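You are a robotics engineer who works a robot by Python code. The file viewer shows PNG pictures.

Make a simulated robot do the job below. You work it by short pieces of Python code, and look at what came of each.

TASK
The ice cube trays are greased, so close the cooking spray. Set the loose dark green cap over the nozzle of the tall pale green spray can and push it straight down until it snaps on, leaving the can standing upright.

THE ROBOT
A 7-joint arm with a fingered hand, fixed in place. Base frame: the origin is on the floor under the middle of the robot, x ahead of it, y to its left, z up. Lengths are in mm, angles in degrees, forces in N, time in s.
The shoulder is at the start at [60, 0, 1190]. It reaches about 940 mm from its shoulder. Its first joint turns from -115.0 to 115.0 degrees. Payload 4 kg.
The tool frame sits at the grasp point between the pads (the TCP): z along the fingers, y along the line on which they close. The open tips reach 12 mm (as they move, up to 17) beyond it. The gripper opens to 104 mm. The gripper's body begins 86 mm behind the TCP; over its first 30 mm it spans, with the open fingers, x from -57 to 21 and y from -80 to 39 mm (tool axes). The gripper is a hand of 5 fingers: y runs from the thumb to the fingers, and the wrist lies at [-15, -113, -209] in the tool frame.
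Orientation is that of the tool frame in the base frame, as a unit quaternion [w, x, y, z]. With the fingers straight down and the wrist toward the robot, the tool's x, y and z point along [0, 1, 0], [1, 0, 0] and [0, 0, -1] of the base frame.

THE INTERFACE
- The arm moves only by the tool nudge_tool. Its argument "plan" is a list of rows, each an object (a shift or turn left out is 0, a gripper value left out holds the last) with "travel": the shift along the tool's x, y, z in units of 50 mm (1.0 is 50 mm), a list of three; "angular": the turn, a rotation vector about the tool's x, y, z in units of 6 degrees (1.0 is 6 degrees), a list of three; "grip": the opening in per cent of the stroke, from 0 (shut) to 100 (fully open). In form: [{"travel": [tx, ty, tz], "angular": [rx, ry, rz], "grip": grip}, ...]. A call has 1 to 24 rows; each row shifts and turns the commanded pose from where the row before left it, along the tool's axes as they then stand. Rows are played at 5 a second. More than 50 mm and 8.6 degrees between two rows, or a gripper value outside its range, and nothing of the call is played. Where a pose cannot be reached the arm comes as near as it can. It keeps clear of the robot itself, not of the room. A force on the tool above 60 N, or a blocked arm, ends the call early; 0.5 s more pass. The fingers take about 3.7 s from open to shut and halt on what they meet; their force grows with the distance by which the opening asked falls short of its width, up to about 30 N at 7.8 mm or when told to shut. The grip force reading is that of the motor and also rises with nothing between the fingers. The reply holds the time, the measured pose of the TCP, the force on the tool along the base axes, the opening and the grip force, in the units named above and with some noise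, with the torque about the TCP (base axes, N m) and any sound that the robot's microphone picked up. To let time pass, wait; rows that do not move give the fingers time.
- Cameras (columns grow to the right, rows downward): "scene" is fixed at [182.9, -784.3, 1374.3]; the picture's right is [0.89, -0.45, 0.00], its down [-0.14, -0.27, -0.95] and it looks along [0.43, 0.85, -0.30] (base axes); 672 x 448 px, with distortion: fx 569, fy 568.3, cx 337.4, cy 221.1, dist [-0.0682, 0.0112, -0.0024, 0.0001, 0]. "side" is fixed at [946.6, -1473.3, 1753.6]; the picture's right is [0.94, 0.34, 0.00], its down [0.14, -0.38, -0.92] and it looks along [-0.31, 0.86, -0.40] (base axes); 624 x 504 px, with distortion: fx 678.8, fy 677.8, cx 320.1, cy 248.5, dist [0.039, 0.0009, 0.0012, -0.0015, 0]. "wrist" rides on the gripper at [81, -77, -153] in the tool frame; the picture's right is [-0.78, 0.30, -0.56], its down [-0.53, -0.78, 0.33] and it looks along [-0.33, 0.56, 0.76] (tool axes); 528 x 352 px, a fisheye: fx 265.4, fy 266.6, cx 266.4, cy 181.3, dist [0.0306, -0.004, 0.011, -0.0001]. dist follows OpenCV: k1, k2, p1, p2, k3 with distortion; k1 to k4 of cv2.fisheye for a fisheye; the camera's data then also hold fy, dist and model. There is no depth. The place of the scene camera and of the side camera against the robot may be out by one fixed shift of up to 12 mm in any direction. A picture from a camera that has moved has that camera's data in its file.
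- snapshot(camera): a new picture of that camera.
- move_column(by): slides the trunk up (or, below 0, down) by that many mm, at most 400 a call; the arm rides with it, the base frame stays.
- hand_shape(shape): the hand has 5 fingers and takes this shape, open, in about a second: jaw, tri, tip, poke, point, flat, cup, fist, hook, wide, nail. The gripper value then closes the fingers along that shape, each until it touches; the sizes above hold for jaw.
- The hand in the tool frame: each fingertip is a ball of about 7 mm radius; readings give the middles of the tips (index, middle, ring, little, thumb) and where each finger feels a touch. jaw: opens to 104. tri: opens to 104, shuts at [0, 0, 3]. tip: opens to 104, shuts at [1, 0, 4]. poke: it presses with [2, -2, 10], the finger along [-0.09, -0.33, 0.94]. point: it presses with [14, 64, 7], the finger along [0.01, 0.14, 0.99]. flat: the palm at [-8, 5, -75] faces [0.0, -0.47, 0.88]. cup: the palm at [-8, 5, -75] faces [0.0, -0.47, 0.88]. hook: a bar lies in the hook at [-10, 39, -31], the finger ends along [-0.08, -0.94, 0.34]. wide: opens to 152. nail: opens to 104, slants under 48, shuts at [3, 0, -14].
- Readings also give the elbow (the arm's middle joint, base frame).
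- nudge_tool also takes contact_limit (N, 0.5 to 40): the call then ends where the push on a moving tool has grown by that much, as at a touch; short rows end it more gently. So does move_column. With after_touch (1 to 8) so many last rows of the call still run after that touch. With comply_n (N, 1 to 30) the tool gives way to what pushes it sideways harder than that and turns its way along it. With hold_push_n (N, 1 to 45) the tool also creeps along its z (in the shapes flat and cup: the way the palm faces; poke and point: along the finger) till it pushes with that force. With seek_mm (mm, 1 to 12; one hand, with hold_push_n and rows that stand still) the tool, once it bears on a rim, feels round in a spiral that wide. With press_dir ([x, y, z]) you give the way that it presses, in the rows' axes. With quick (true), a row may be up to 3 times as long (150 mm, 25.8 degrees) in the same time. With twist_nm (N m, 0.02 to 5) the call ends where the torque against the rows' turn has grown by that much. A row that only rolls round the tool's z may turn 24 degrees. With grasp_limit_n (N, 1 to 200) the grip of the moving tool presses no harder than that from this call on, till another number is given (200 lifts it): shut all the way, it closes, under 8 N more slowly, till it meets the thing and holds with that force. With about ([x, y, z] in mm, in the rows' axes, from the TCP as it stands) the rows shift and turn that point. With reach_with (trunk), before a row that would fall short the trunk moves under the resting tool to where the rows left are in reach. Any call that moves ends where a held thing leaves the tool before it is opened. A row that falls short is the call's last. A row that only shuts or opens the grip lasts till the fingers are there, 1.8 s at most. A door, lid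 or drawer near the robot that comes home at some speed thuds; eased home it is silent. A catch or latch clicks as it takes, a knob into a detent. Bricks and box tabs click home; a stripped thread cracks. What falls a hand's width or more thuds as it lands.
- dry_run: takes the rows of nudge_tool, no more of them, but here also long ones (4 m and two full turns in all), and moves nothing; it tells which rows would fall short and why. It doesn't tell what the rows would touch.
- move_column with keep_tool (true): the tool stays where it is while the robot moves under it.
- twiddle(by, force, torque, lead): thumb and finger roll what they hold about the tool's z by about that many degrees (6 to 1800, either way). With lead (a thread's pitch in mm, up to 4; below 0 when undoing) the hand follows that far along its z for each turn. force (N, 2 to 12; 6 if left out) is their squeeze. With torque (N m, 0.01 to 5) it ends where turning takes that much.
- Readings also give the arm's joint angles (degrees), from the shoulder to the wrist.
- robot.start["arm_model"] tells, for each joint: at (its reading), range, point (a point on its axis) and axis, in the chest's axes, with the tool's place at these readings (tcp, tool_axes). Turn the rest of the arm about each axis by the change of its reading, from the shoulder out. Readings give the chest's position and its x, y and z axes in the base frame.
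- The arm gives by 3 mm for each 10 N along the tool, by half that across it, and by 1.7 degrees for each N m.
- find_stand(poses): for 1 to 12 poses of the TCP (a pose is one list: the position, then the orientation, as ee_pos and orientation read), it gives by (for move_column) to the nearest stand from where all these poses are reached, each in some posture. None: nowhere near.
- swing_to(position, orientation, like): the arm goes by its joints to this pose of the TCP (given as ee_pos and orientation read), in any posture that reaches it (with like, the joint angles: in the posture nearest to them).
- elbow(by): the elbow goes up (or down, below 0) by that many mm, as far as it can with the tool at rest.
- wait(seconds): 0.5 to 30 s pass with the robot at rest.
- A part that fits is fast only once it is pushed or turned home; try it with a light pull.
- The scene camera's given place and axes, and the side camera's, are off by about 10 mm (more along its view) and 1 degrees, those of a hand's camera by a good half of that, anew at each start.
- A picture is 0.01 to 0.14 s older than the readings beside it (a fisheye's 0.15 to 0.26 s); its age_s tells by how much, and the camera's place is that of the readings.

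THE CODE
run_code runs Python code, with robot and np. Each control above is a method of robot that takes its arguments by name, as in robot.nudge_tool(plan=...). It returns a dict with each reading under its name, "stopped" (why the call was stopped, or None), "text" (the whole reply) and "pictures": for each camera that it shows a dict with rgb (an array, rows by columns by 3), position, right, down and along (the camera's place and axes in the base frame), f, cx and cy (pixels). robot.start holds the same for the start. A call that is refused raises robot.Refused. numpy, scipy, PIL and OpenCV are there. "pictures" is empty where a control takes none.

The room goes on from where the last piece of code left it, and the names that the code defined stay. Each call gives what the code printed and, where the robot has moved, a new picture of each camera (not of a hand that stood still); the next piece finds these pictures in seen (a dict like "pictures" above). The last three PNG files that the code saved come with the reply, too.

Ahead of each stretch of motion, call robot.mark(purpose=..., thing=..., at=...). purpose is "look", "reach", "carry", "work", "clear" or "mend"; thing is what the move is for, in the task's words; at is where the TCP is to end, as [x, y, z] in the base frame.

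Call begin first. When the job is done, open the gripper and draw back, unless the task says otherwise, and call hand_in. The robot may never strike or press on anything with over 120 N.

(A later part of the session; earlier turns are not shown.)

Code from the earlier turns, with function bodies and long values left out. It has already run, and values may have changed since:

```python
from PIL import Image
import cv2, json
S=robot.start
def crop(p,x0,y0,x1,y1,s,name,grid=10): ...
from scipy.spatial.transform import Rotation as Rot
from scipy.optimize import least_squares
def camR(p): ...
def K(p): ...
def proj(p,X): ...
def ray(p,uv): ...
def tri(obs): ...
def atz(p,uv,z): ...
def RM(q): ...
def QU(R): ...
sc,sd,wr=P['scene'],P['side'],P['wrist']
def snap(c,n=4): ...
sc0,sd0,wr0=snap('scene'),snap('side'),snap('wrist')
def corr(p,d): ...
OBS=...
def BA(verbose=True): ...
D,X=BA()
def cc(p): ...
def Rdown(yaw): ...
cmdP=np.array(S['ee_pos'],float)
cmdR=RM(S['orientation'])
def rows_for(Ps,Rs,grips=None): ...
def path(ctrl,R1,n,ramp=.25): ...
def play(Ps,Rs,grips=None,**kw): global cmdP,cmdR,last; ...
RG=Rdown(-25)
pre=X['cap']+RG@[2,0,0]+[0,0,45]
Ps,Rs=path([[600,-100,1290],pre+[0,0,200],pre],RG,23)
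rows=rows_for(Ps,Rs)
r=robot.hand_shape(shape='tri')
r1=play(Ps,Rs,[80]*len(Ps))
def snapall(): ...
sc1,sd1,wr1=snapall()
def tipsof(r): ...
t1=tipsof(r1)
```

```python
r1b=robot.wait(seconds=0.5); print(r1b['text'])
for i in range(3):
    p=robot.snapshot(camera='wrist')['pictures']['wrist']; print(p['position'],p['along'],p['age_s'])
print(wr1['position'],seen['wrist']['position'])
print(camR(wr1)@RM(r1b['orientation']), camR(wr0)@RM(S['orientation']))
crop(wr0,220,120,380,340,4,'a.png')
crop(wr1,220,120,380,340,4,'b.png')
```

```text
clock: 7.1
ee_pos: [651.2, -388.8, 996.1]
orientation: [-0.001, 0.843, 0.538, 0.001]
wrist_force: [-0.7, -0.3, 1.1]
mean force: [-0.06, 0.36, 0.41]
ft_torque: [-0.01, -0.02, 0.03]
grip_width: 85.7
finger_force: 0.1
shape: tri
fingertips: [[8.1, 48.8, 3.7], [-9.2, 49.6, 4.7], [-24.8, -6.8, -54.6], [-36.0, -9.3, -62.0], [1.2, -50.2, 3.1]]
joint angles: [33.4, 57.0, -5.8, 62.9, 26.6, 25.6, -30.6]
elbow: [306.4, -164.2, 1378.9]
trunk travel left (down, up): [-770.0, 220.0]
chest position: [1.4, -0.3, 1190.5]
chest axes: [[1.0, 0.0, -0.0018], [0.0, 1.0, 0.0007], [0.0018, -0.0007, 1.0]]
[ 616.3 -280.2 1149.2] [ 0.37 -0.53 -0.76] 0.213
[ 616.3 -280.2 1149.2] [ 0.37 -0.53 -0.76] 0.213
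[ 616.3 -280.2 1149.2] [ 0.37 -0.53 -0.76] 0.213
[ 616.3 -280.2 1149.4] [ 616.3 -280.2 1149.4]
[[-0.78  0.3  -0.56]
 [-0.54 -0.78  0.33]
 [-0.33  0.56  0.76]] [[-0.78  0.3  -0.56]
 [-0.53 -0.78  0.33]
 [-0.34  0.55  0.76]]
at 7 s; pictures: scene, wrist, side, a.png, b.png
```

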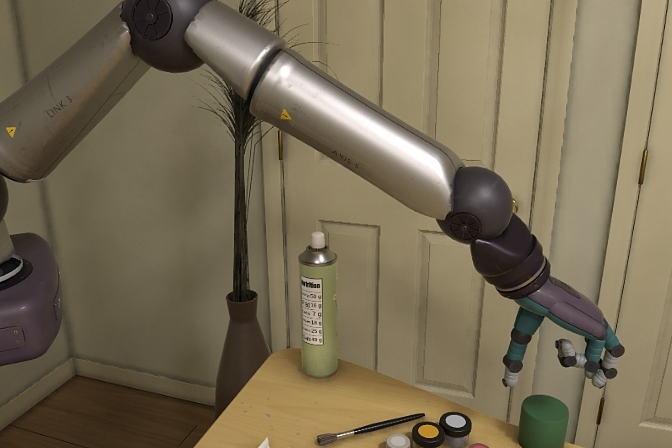

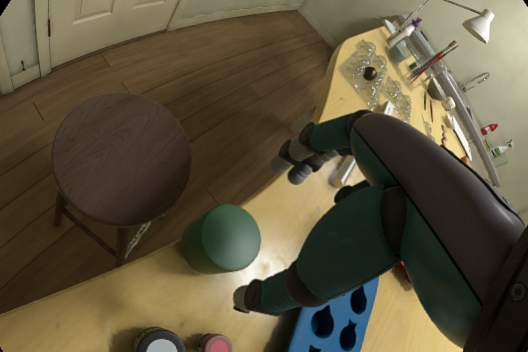

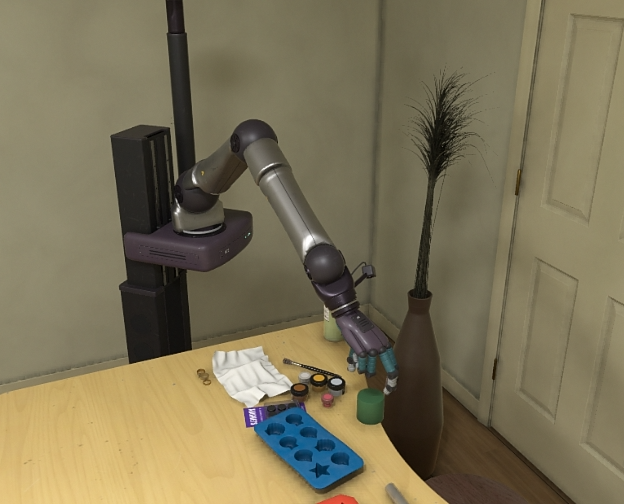

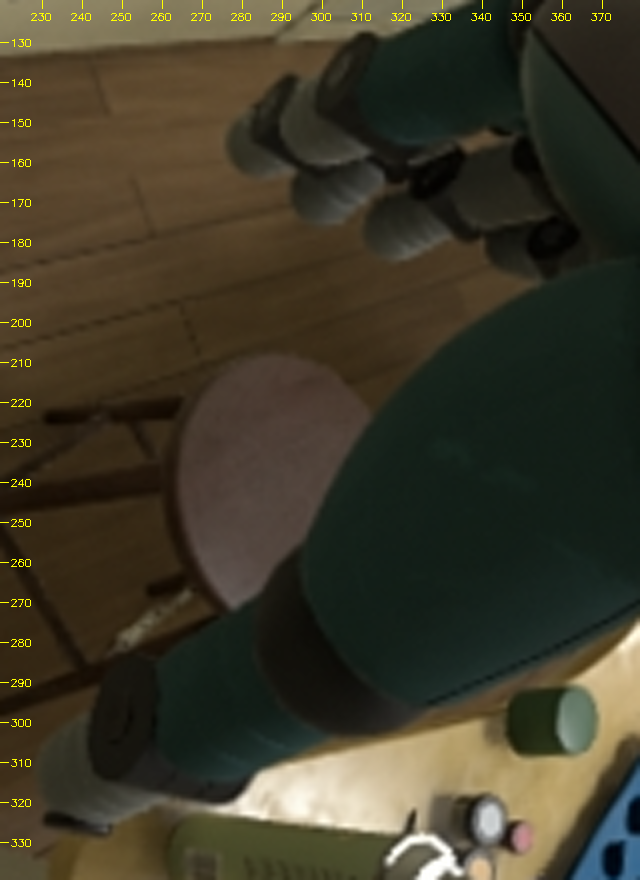

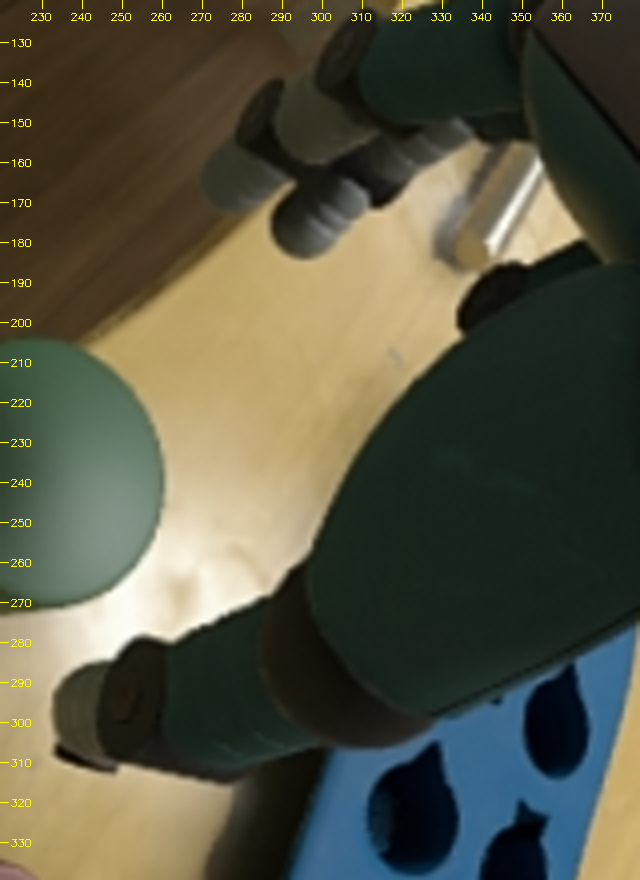

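```python
CAMT=np.array([81,-77,-153.])
def tcp_cam(p,r): return p['position']-RM(r['orientation'])@CAMT
def tipsc(p,r): return np.array(r['fingertips'])@RM(r['orientation']).T+tcp_cam(p,r)
t0=tipsc(wr0,S); t1=tipsc(wr1,r1b)
print(tcp_cam(wr0,S),tcp_cam(wr1,r1b))
OBS['cap'].append((wr1,(231,237.3))); OBS['pink'].append((wr1,(218.8,349.5)))
KN=[(sc0,t0[4],(225.6,72.5),1.5),(sd0,t0[4],(365.5,143.3),1.),(sc0,t0[3],(298,59.3),1.5),(sd0,t0[3],(406.3,143),1.5),(sd0,t0[2],(409,149),1.5),(sc0,t0[2],(296.3,69.5),1.5),
(sc1,t1[4],(511,379.5),2),(sc1,t1[1],(598.3,380.3),2),(sc1,t1[0],(590.7,372),2),(sc1,t1[3],(565,346),2),
(sd1,t1[4],(351,367.7),1),(sd1,t1[1],(386.5,391),1),
(wr1,t1[0],(278.5,164.3),3),(wr1,t1[1],(295.5,175.7),3),(wr1,t1[4],(245,297.5),3),
(wr0,t0[0],(284.3,155.3),3),(wr0,t0[1],(300,168),3),(wr0,t0[2],(318,177),3),(wr0,t0[3],(348,181.5),3),(wr0,t0[4],(242,312),3)]
D,X=BA()
R1=RM(r1b['orientation']); T1=tcp_cam(wr1,r1b)
print('cap in tool',R1.T@(X['cap']-T1))
for n,o in(('thumb',[(sc1,(511,379.5)),(sd1,(351,367.7)),(wr1,(245,297.5))]),('mid',[(sc1,(598.3,380.3)),(sd1,(386.5,391)),(wr1,(295.5,175.7))]),('idx',[(sc1,(590.7,372)),(wr1,(278.5,164.3))])):
    x,e=tri([(cc(p),uv) for p,uv in o]); print(n,R1.T@(x-T1),e)
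def circ(c,r,R=np.eye(3),n=90):
    t=np.linspace(0,2*np.pi,n); return np.array(c)+np.c_[r*np.cos(t),r*np.sin(t),0*t]@R.T
def over(p,box,s,sets,name):
    x0,y0,x1,y1=box; crop(p,x0,y0,x1,y1,s,name); a=np.array(Image.open(name))
    for Q,col in sets:
        for u in proj(cc(p),Q): cv2.circle(a,(int((u[0]-x0+.5)*s),int((u[1]-y0+.5)*s)),1,col,-1)
    Image.fromarray(a).save(name)
sets=[(circ(X['cap'],27),(255,0,0)),(circ(X['cap']-[0,0,48],27),(255,0,255))]
over(wr1,(165,185,285,290),7,sets,'a.png'); over(sc1,(500,380,590,448),8,sets,'b.png')
```

```text
[ 518.23  197.82 1305.1 ] [ 652.12 -385.67  996.13]
cost 14.52024595166033 
 [[ 0.76  0.38 -0.26 -2.6   2.28 18.88]
 [-0.48  0.22  0.11  3.47  1.58  2.95]
 [ 0.07 -0.13 -0.06 -3.42  5.16 13.02]]
noz [ 483.71 -113.96 1109.92] [0.92 1.58 0.98] [[0.1, -0.1], [-0.3, 0.1], [-0.3, -0.5]]
rim [ 483.62 -112.49 1075.2 ] [1.01 2.1  1.21] [[0.0, 0.1], [0.0, -0.1]]
cap [ 652.38 -380.05  947.82] [0.77 0.81 1.05] [[-0.2, -0.2], [0.1, 0.4], [-0.0, -0.1], [0.2, 0.1]]
silver [ 562.27 -328.02  926.9 ] [1.   1.22 1.3 ] [[-0.1, 0.0], [0.0, 0.0], [0.4, -0.3]]
gold [ 522.72 -328.36  927.24] [1.03 1.29 1.34] [[0.1, 0.0], [0.1, -0.1], [-0.2, 0.6]]
white [ 487.14 -319.31  920.1 ] [1.11 1.54 1.54] [[0.0, 0.2], [0.1, -0.3]]
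pink [ 559.42 -376.75  921.63] [1.03 0.98 1.33] [[-0.2, -0.0], [0.2, 0.1], [-0.1, -0.2]]
brush [ 555.61 -275.09  903.36] [1.47 1.7  1.76] [[-0.0, 0.0], [0.1, -0.1]]
[[-0.0, 0.6], [0.5, 0.1], [0.6, 0.0], [0.1, 0.4], [-1.0, 0.0], [0.0, 0.2], [-1.0, -0.9], [0.4, 1.5], [0.8, 0.5], [0.8, -1.4], [0.7, -0.3], [0.1, 0.2], [0.6, 1.6], [-0.2, 2.2], [-2.1, 0.6], [-0.1, 2.2], [0.1, 0.3], [0.1, 0.9], [-1.8, 0.2], [-0.5, 0.0]]
cap in tool [ 5.08 -2.1  48.33]
thumb [ -0.49 -49.77   3.07] [array([-0.2, -0.1]), array([0.3, 0.1]), array([0.5, 1. ])]
mid [-8.5  49.72  3.74] [array([0.3, 0.4]), array([ 0.4, -0.4]), array([-0. ,  1.2])]
idx [ 9.27 48.77  3.41] [array([ 0.3, -0.3]), array([-0.4,  0.6])]
at 7 s; pictures: a.png, b.png
```

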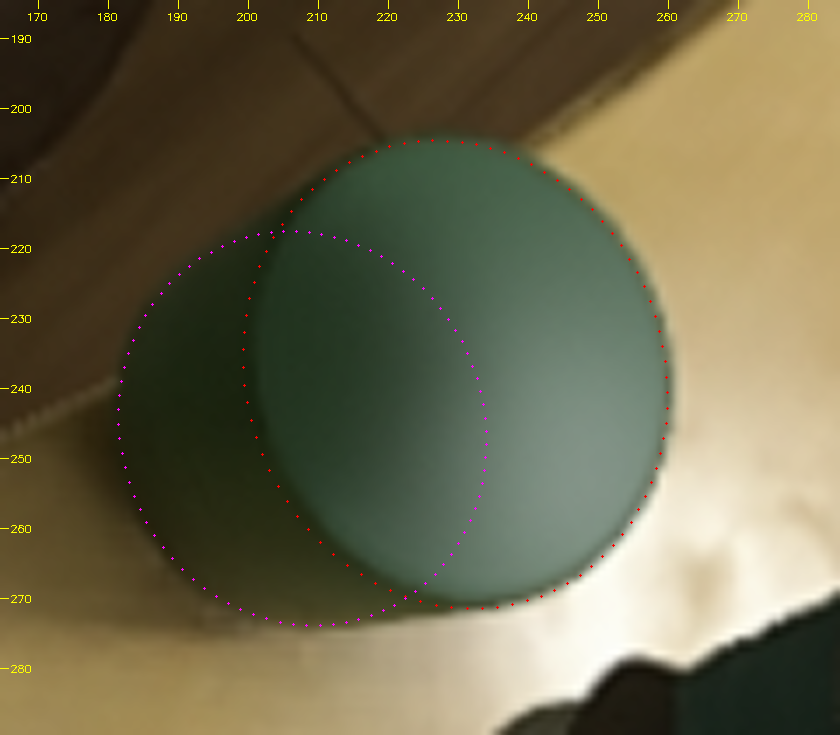

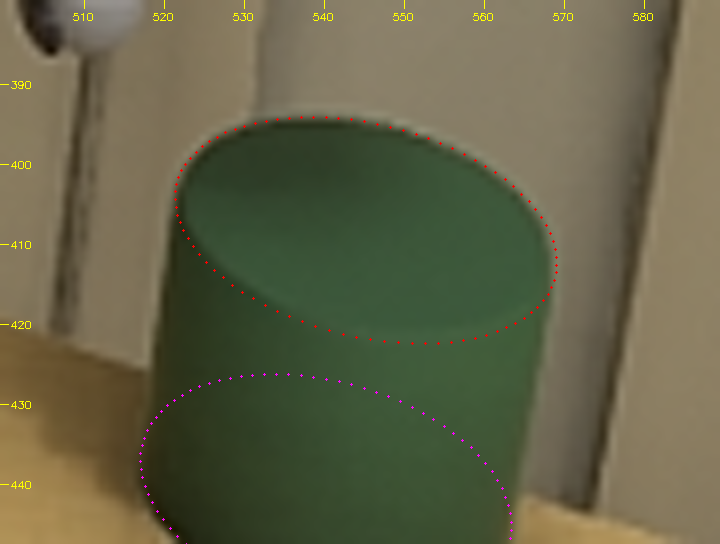

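```python
def on_toolplane(p,uv,ax,val,T,R):
    q=cc(p); d=R.T@ray(q,uv); o=R.T@(q['position']-T); return o+d*(val-o[ax])/d[ax]
print('little pip',on_toolplane(sc1,(591,365.5),0,-48,T1,R1),on_toolplane(sd1,(363,370),0,-41,T1,R1))
print('little dip',on_toolplane(sc1,(570,360.5),0,-45,T1,R1))
print('ring pip',on_toolplane(sd1,(371,373),0,-27,T1,R1))
print('ring dip',on_toolplane(sc1,(565,361),0,-26,T1,R1),on_toolplane(wr1,(343,195),0,-19,T1,R1))
```

```text
little pip [-48.    15.35 -43.26] [-41.    16.48 -41.95]
little dip [-45.    -6.63 -48.33]
ring pip [-27.    24.44 -32.47]
ring dip [-26.    -2.42 -35.55] [-19.    22.38 -40.91]
at 7 s; pictures: none, as the robot has not moved
```

```python
g=cmdP+cmdR@np.array([5.1,-1.9,64.0])
robot.mark(purpose='reach',thing='dark green cap',at=[float(v) for v in np.array(r1b['ee_pos'])+g-cmdP])
Ps,Rs=path([g+[0,0,35],g],cmdR,6,ramp=.4)
r2=play(Ps+[g,g],Rs+[cmdR]*2,[None]*6+[0,0])
```

```text
clock: 11.1
ee_pos: [652.3, -383.1, 933.5]
orientation: [-0.001, 0.845, 0.535, 0.001]
wrist_force: [-0.3, -0.5, -0.4]
mean force: [0.19, -0.55, 0.06]
ft_torque: [0.01, 0.02, 0.04]
grip_width: 40.1
finger_force: 29.8
shape: tri
fingertips: [[10.0, 28.0, 4.8], [-8.2, 28.3, 4.3], [-25.3, -6.9, -62.5], [-35.9, -6.9, -68.3], [0.0, -33.2, 3.7]]
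touch: [[8.1, 23.8, 3.9], [-8.3, 25.1, 4.1], -, -, [0.0, -28.9, 2.8]]
joint angles: [34.3, 62.9, -3.0, 63.3, 27.2, 18.9, -32.5]
elbow: [317.1, -177.2, 1347.8]
joints allow a turn about the tool's z of: [90.0, -60.0]
trunk travel left (down, up): [-770.0, 220.0]
chest position: [1.4, -0.3, 1190.5]
chest axes: [[1.0, 0.0, -0.0019], [0.0, 1.0, 0.0007], [0.0019, -0.0007, 1.0]]
cmd [ 655.87 -380.27  932.94] [0.0, 0.843, 0.537, 0.0]
at 11 s; pictures: scene, wrist, side
```

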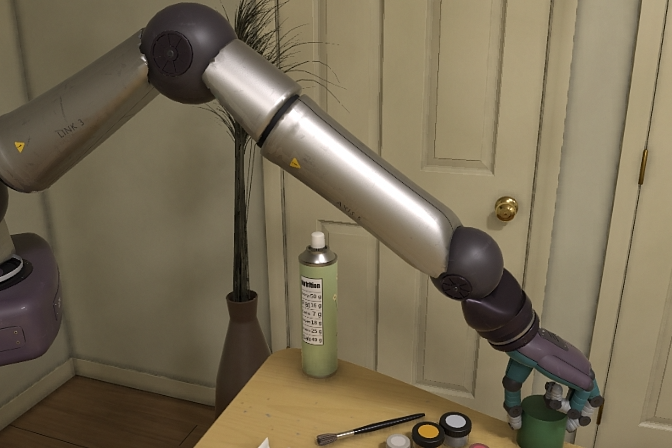

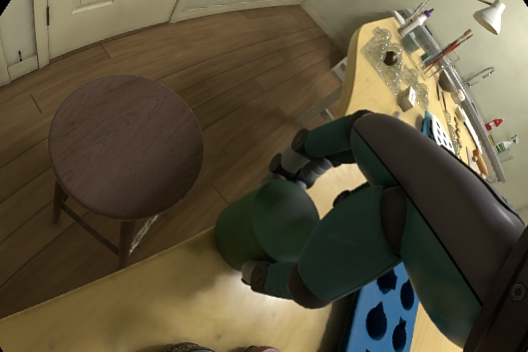

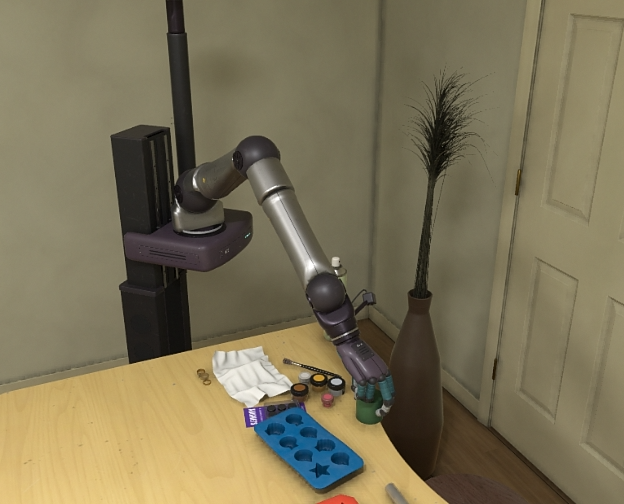

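```python
sc2,sd2,wr2=snapall()
T2=tcp_cam(wr2,r2); print('T2',T2, 'cmd-T',cmdP-T2)
off=cmdP-T2
tgt=np.array([483.7,-113.3,1110+15+33])-cmdR@np.array([0,-1.5,0])
e=tgt+off
Ps,Rs=path([cmdP+[0,0,210],e+[25,-40,75],e],cmdR,18,ramp=.3)
print(np.array(Ps)); rows=rows_for(Ps,Rs); print(max(np.linalg.norm(r['travel']) for r in rows))
t=robot.dry_run(plan=rows)['text']; print(t)
if t.startswith('every row'):
    robot.mark(purpose='carry',thing='dark green cap',at=[float(v) for v in tgt])
    r3=play(Ps,Rs)
```

```text
T2 [ 652.35 -381.73  930.33] cmd-T [3.51 1.45 2.61]
[[ 655.86 -380.25  936.34]
 [ 655.67 -379.95  946.54]
 [ 654.84 -378.63  963.48]
 [ 652.58 -375.01  986.9 ]
 [ 647.8  -367.37 1016.15]
 [ 639.44 -353.97 1049.29]
 [ 628.51 -336.48 1079.66]
 [ 615.43 -315.55 1106.85]
 [ 600.6  -291.79 1130.6 ]
 [ 584.33 -265.75 1150.76]
 [ 566.9  -237.85 1167.07]
 [ 548.51 -208.41 1179.06]
 [ 529.38 -177.8  1185.68]
 [ 513.19 -151.88 1185.42]
 [ 501.   -132.36 1179.55]
 [ 493.3  -120.05 1170.82]
 [ 489.59 -114.11 1163.42]
 [ 488.57 -112.48 1160.61]]
0.7345098225970876
every row is in reach
fingertips at the last pose, as now bent (base frame): [[516.0, -117.0, 1157.0], [510.0, -134.0, 1157.0], [470.0, -134.0, 1224.0], [465.0, -144.0, 1229.0], [457.0, -100.0, 1158.0]]
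clock: 16.0
ee_pos: [487.9, -114.3, 1160.5]
orientation: [-0.002, 0.843, 0.538, -0.001]
wrist_force: [-0.9, -0.7, -0.1]
ft_torque: [0.0, 0.02, -0.02]
grip_width: 39.6
finger_force: 30.0
shape: tri
fingertips: [[10.0, 28.0, 4.8], [-8.2, 28.3, 4.3], [-25.9, -5.4, -64.9], [-36.5, -5.4, -69.7], [2.4, -32.8, 3.7]]
touch: [[7.4, 24.2, 4.2], [-7.7, 24.2, 3.9], -, -, [1.0, -29.0, 3.2]]
joint angles: [-9.0, 4.0, -24.2, 115.3, -10.8, 25.1, 18.8]
elbow: [83.7, 3.3, 1538.2]
joints allow a turn about the tool's z of: [0.0, 0.0]
trunk travel left (down, up): [-770.0, 220.0]
chest position: [0.6, 0.7, 1189.4]
chest axes: [[1.0, 0.0, -0.0008], [0.0, 1.0, -0.0004], [0.0008, 0.0004, 1.0]]
cmd [ 488.57 -112.48 1160.61] [0.0, 0.843, 0.537, 0.0]
at 16 s; pictures: scene, wrist, side
```

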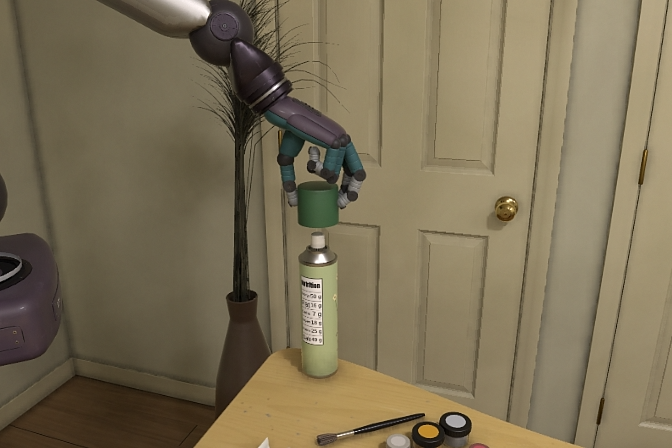

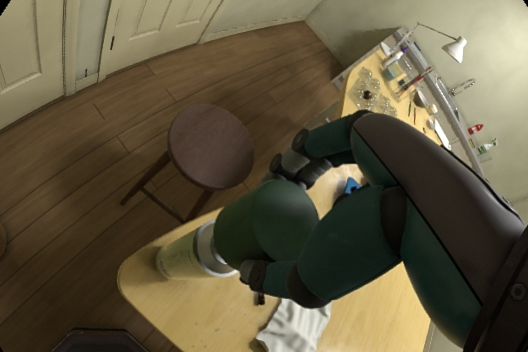

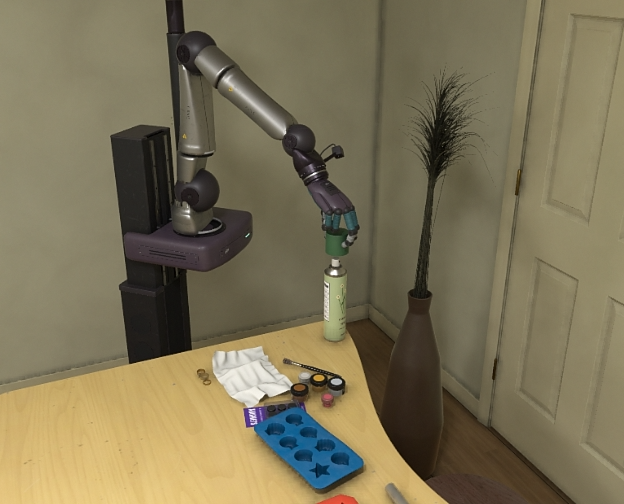

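```python
sc3,sd3,wr3=snapall()
T3=tcp_cam(wr3,r3); R3=RM(r3['orientation']); print(T3)
capT=np.array([0,-1.8,-16.5])
def capsets(T,R,c=None):
    c=capT if c is None else c
    return [(circ(T+R@c,27,R),(255,0,0)),(circ(T+R@(c+[0,0,48]),27,R),(255,0,255))]
can=np.array([483.7,-113.3])
sets=capsets(T3,R3)+[(circ(np.r_[can,1075.2],27),(0,255,255)),(circ(np.r_[can,901],26.5),(0,255,255))]
over(sc3,(280,170,360,280),9,sets,'a.png'); over(sd3,(310,215,365,290),13,sets,'b.png'); over(wr3,(145,165,335,295),6,sets,'c.png')
```

```text
[ 487.14 -112.24 1155.92]
at 16 s; pictures: a.png, b.png, c.png
```

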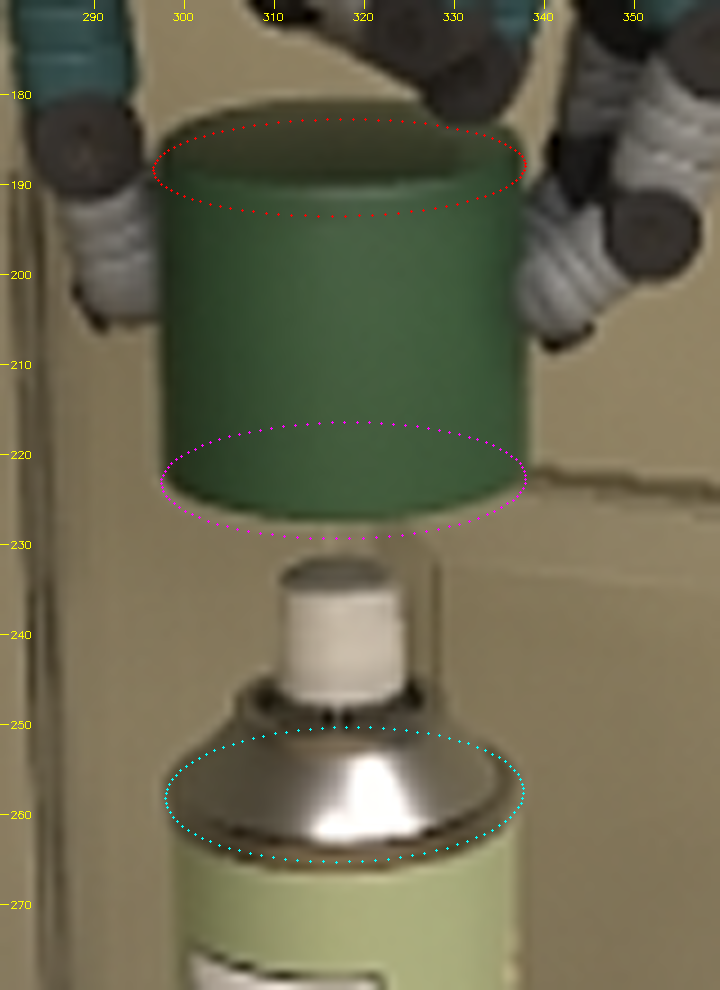

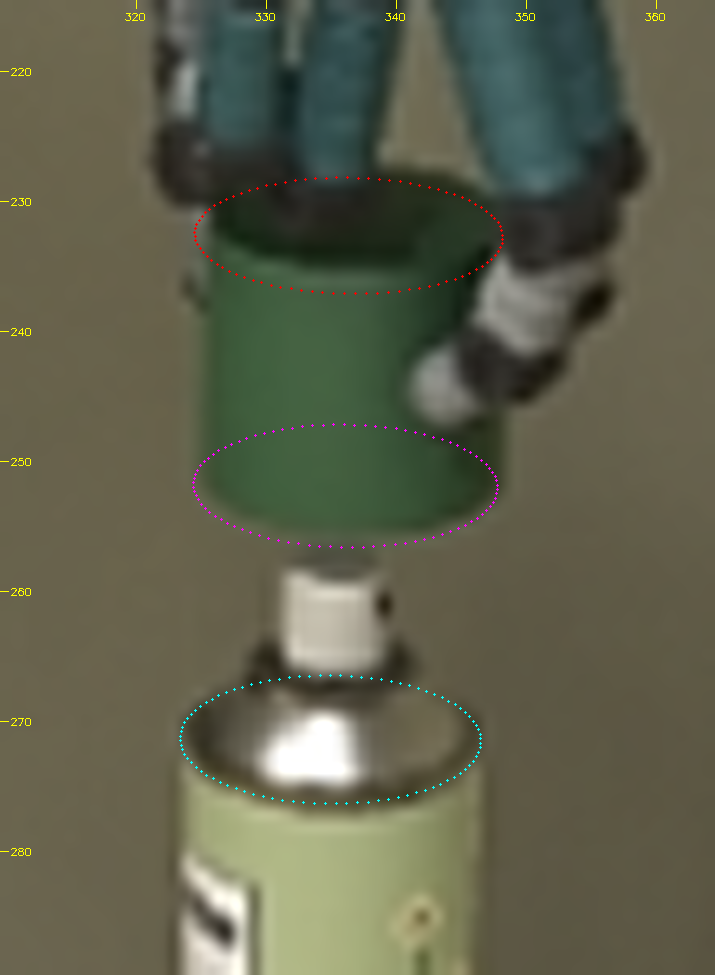

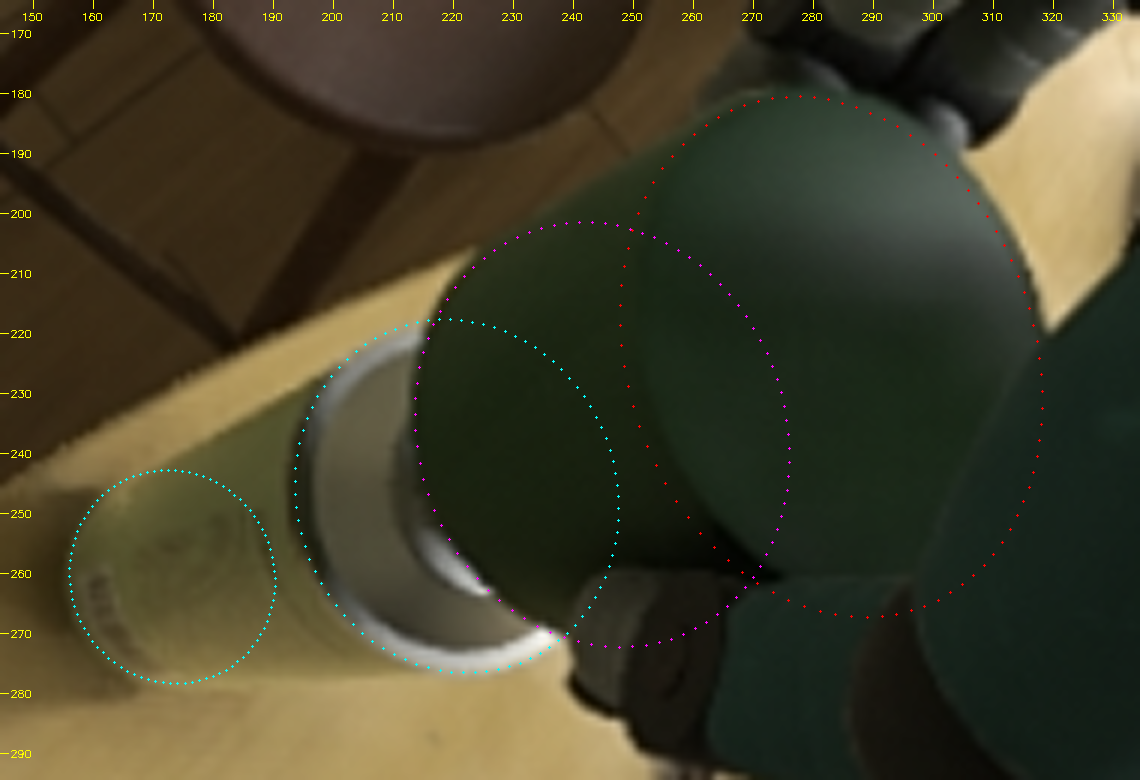

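```python
def edge(p,y,x,w=3):
    x=int(round(x)); a=p['rgb'][y,x-w:x+w+1].astype(float)
    g=np.linalg.norm(np.diff(a,axis=0),axis=1); i=int(np.argmax(g)); lo,hi=max(0,i-1),min(len(g),i+2)
    return x-w+.5+np.sum(np.arange(lo,hi)*g[lo:hi])/g[lo:hi].sum()
def mid(p,ys,xl,xr):
    L=np.array([edge(p,y,xl) for y in ys]); Rr=np.array([edge(p,y,xr) for y in ys])
    print('  ',np.mean(ys),L.mean().round(2),Rr.mean().round(2),L.std().round(2),Rr.std().round(2))
    return ((np.median(L)+np.median(Rr))/2,np.mean(ys))
def axis_xy(a,b):
    A=[];B=[]
    for p,uv in(a,b):
        q=cc(p); d=ray(q,uv); n=np.array([-d[1],d[0]]); n/=np.linalg.norm(n); A.append(n);B.append(n@q['position'][:2])
    return np.linalg.solve(A,B)
capxy=axis_xy((sc3,mid(sc3,range(210,221),297.5,338)),(sd3,mid(sd3,range(246,251),325,348)));print('cap',capxy)
print('nozzle',axis_xy((sc3,mid(sc3,range(237,244),310.6,324.5)),(sd3,mid(sd3,range(263,265),331,339))))
print('can top',axis_xy((sc3,mid(sc3,range(266,274),299,337)),(sd3,mid(sd3,range(276,280),323.6,346.4))))
print('can mid',axis_xy((sc3,mid(sc3,range(345,358),301,337.5)),(sd3,mid(sd3,range(322,330),323.3,345.5))))
# wrist: fit circles to edge points
from scipy.ndimage import map_coordinates
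def fitc(p,c,r,R,sel,w=3):
    q=cc(p); Q=circ(c,r,R,180); U=proj(q,Q); c0=proj(q,c)[0]; pts=[]
    for u in U:
        if not sel(u): continue
        n=(u-c0)/np.linalg.norm(u-c0); s=np.arange(-w,w+.01,.25); xy=u+s[:,None]*n
        v=np.stack([map_coordinates(p['rgb'][:,:,k].astype(float),[xy[:,1],xy[:,0]],order=3) for k in range(3)],1)
        g=np.linalg.norm(np.gradient(v,axis=0),axis=1); pts.append(xy[np.argmax(g)])
    W=np.array([atz(q,u,c[2]) for u in pts])
    o=least_squares(lambda v:np.linalg.norm(W[:,:2]-v,axis=1)-r,c[:2],loss='soft_l1',f_scale=.3)
    return o.x,np.std(o.fun).round(2),len(W)
print('wrist cap bottom',fitc(wr3,T3+R3@(capT+[0,0,48]),27,R3,lambda u:u[0]<236 and u[1]>206))
print('wrist cap top',fitc(wr3,T3+R3@capT,27,R3,lambda u:u[0]>275 and u[1]<218))
for z in(1072,1075): print('wrist rim',z,fitc(wr3,np.r_[can,z],27,np.eye(3),lambda u:(u[0]<212) or(u[1]>270 and u[0]<235),w=2))
```

```text
215.0 297.34 338.22 0.12 0.04
   248.0 324.84 347.83 0.02 0.87
cap [ 486.07 -110.54]
   240.0 311.73 324.18 0.1 0.21
   263.5 331.28 338.61 0.03 0.1
nozzle [ 483.91 -114.5 ]
   269.5 298.77 336.88 0.06 0.11
   277.5 323.78 346.52 0.01 0.04
can top [ 483.91 -112.01]
   351.0 300.97 337.04 0.41 0.19
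   325.5 323.82 345.24 0.81 0.13
can mid [ 483.17 -112.13]
wrist cap bottom (array([ 485.88, -110.68]), np.float64(0.38), 61)
wrist cap top (array([ 487.06, -113.17]), np.float64(0.35), 46)
wrist rim 1072 (array([ 483.9, -113.6]), np.float64(0.6), 97)
wrist rim 1075 (array([ 483.7 , -112.69]), np.float64(0.53), 93)
at 16 s; pictures: none, as the robot has not moved
```

```python
d=np.array([-2.2,-1.8,0])
robot.mark(purpose='carry',thing='dark green cap',at=[float(v) for v in np.array(r3['ee_pos'])+d+[0,0,-44]])
b=cmdP.copy()
Ps=[b+d*.6+[0,0,-4],b+d+[0,0,-13],b+d+[0,0,-24],b+d+[0,0,-33],b+d+[0,0,-39],b+d+[0,0,-43]]
r4=play(Ps,[cmdR]*len(Ps),contact_limit=3)
sc4,sd4,wr4=snapall()
crop(sc4,280,195,360,290,9,'a.png'); crop(sd4,310,230,365,295,13,'b.png'); crop(wr4,145,165,335,295,6,'c.png')
```

```text
clock: 18.3
ee_pos: [484.9, -115.6, 1117.2]
orientation: [-0.002, 0.843, 0.538, -0.001]
wrist_force: [0.5, -0.1, -0.1]
ft_torque: [0.02, 0.01, -0.02]
grip_width: 39.5
finger_force: 29.6
shape: tri
fingertips: [[10.0, 28.0, 4.8], [-8.2, 28.3, 4.3], [-25.9, -5.4, -64.9], [-36.5, -5.4, -69.7], [1.5, -33.1, 3.1]]
touch: [[8.5, 24.1, 4.2], [-8.4, 25.4, 3.7], -, -, [0.4, -29.2, 3.4]]
joint angles: [-8.0, 8.1, -24.1, 119.4, -9.3, 17.0, 18.2]
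elbow: [109.8, 5.6, 1536.5]
joints allow a turn about the tool's z of: [0.0, 0.0]
trunk travel left (down, up): [-770.0, 220.0]
chest position: [0.7, 0.7, 1189.4]
chest axes: [[1.0, 0.0, -0.001], [0.0, 1.0, -0.0004], [0.001, 0.0004, 1.0]]
cmd [ 486.37 -114.28 1117.61] [0.0, 0.843, 0.537, 0.0]
at 18 s; pictures: scene, wrist, side, a.png, b.png, c.png
```

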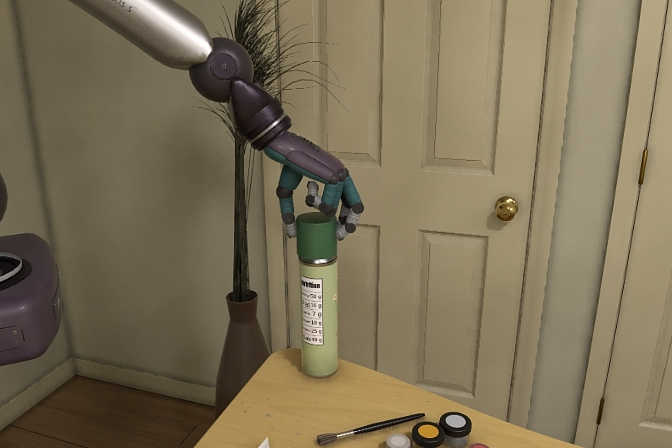

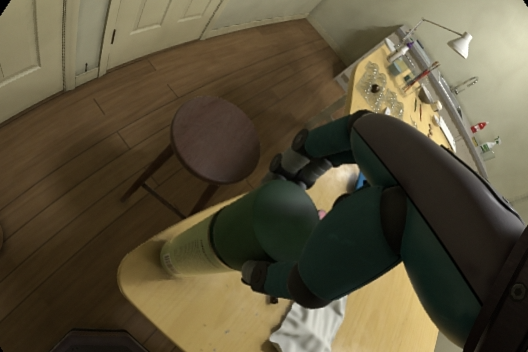

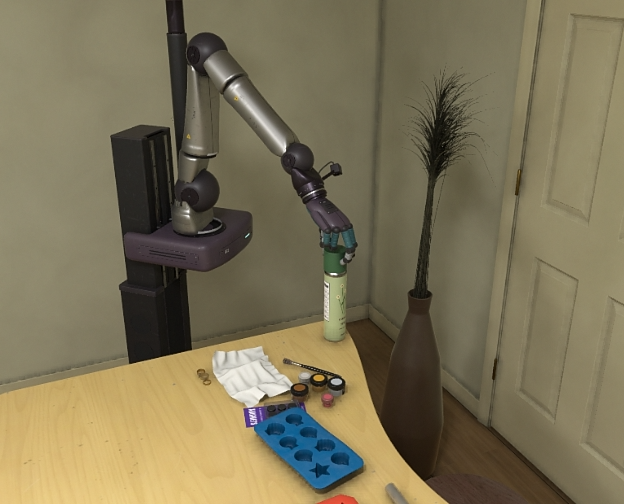

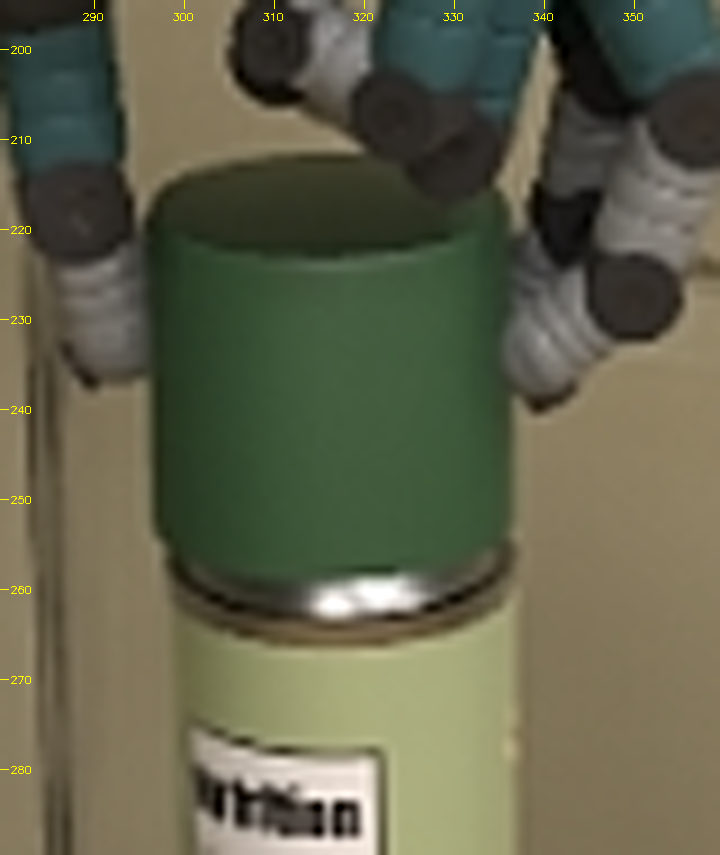

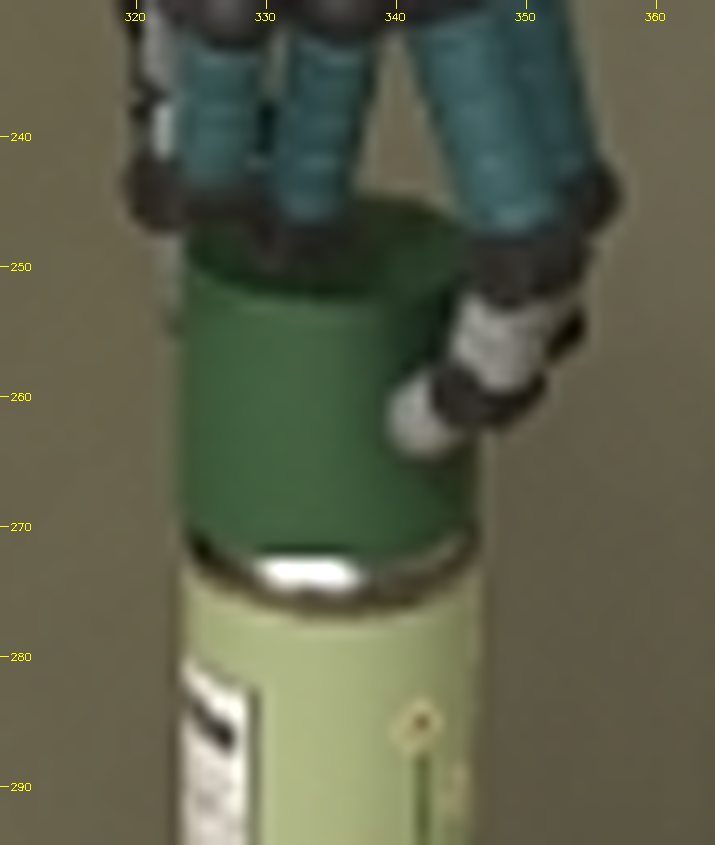

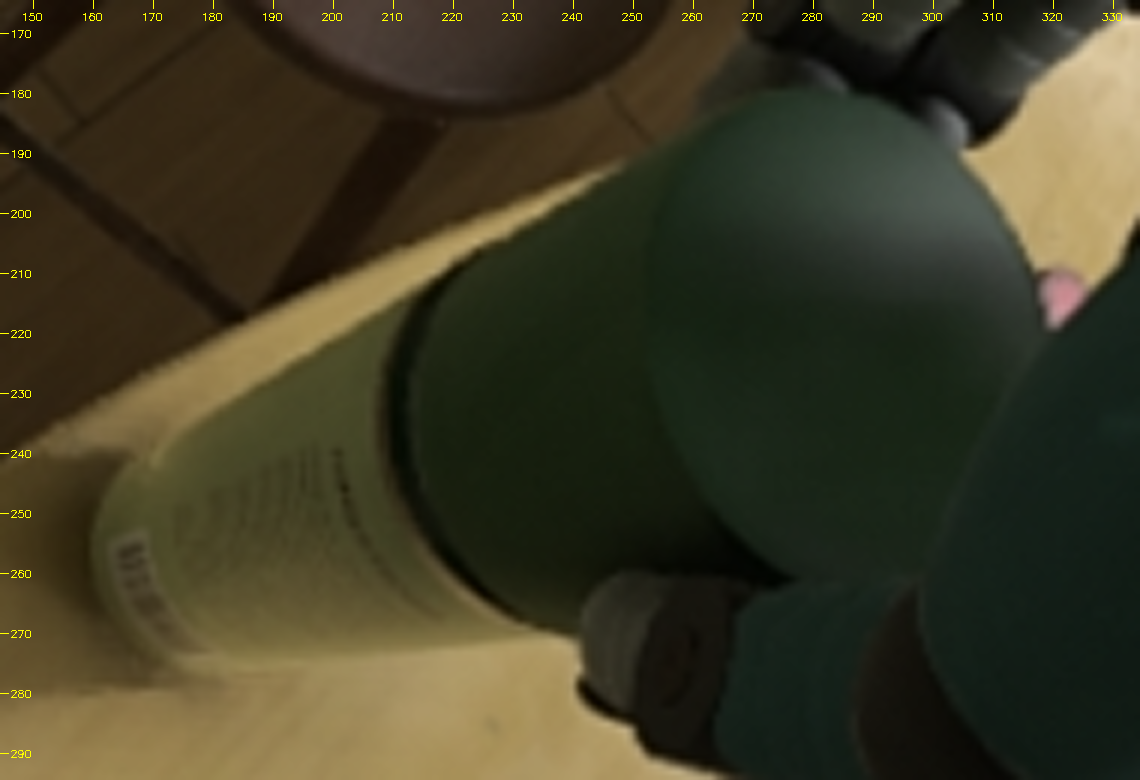

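```python
T4=tcp_cam(wr4,r4);R4=RM(r4['orientation']);print(T4,T4-T3)
print('cap',axis_xy((sc4,mid(sc4,range(242,252),296.5,336.5)),(sd4,mid(sd4,range(264,269),323.3,346.5))))
print('can top',axis_xy((sc4,mid(sc4,range(266,274),299,337)),(sd4,mid(sd4,range(276,280),323.6,346.4))))
print('rim',axis_xy((sc0,mid(sc0,range(256,260),298,337)),(sd0,mid(sd0,range(270,273),323.6,346.4))))
print('wrist cap bottom',fitc(wr4,T4+R4@(capT+[0,0,48]),27,R4,lambda u:u[0]<236 and u[1]>206,w=1.5))
for z in (1072,1075): print(z,fitc(wr4,np.r_[can,z],27,np.eye(3),lambda u:(u[0]<222),w=2))
over(sc4,(285,225,350,285),14,[(circ([483.8,-112.4,z],27),(255,0,0)) for z in(1075.2,1084.3,1100)],'a.png')
```

```text
[ 485.84 -113.74 1113.82] [ -1.3  -1.5 -42.1]
   246.5 296.29 336.57 0.05 0.04
   266.0 323.18 346.31 0.02 0.07
cap [ 482.56 -111.94]
   269.5 298.8 336.88 0.04 0.11
   277.5 323.78 346.51 0.02 0.03
can top [ 483.9  -112.02]
   257.5 297.85 336.6 0.14 0.18
   271.0 323.96 345.67 0.26 0.88
rim [ 483.42 -111.88]
wrist cap bottom (array([ 484.16, -112.1 ]), np.float64(0.4), 61)
1072 (array([ 486.24, -113.15]), np.float64(0.47), 53)
1075 (array([ 485.33, -112.54]), np.float64(0.74), 49)
at 18 s; pictures: a.png
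```

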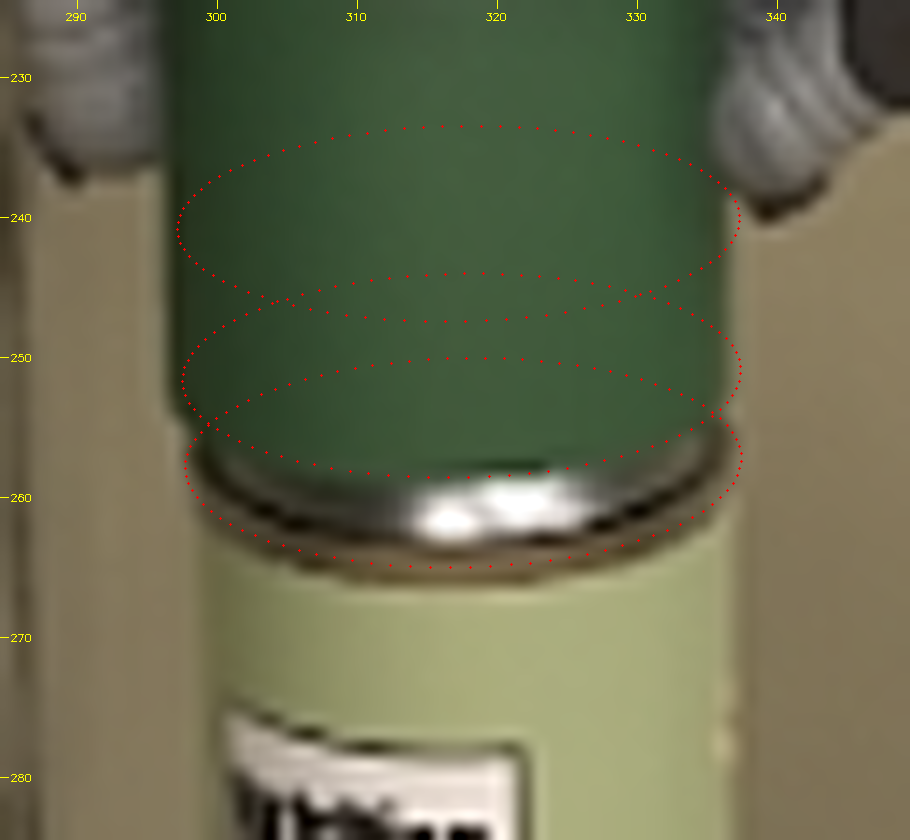

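```python
d=np.array([1.4,-0.1,0]); b=cmdP.copy()
robot.mark(purpose='carry',thing='dark green cap',at=[float(v) for v in np.array(r4['ee_pos'])+d+[0,0,-9]])
Ps=[b+d+[0,0,-z] for z in(2,4,6,7.5,9,10.5,12)]
r5=play(Ps,[cmdR]*len(Ps),contact_limit=4)
sc5,sd5,wr5=snapall()
crop(sc5,280,195,360,290,9,'a.png'); crop(sd5,310,230,365,295,13,'b.png'); crop(wr5,145,165,335,295,6,'c.png')
```

```text
clock: 20.1
ee_pos: [486.0, -115.0, 1111.1]
orientation: [-0.002, 0.843, 0.538, -0.001]
wrist_force: [0.0, 0.8, 1.9]
ft_torque: [0.02, 0.01, 0.0]
grip_width: 39.5
finger_force: 30.4
shape: tri
fingertips: [[10.0, 28.0, 4.8], [-8.2, 28.3, 4.3], [-25.9, -5.4, -64.9], [-36.5, -5.4, -69.7], [-0.1, -33.2, 3.0]]
touch: [[7.4, 23.8, 4.3], [-7.2, 24.6, 3.9], -, -, [-0.5, -29.1, 3.3]]
joint angles: [-7.7, 8.9, -23.9, 119.5, -8.8, 16.1, 17.9]
elbow: [116.5, 6.2, 1536.6]
joints allow a turn about the tool's z of: [0.0, 0.0]
trunk travel left (down, up): [-770.0, 220.0]
chest position: [0.6, 0.7, 1189.3]
chest axes: [[1.0, 0.0, -0.0009], [0.0, 1.0, -0.0005], [0.0009, 0.0005, 1.0]]
stopped in row 7: the force on the tool changed by as much as was asked; the commanded pose now lies on the row's line, as far along as the tool got
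cmd [ 486.  -115.  1111.1] [-0.002, 0.843, 0.538, -0.001]
at 20 s; pictures: scene, wrist, side, a.png, b.png, c.png
```

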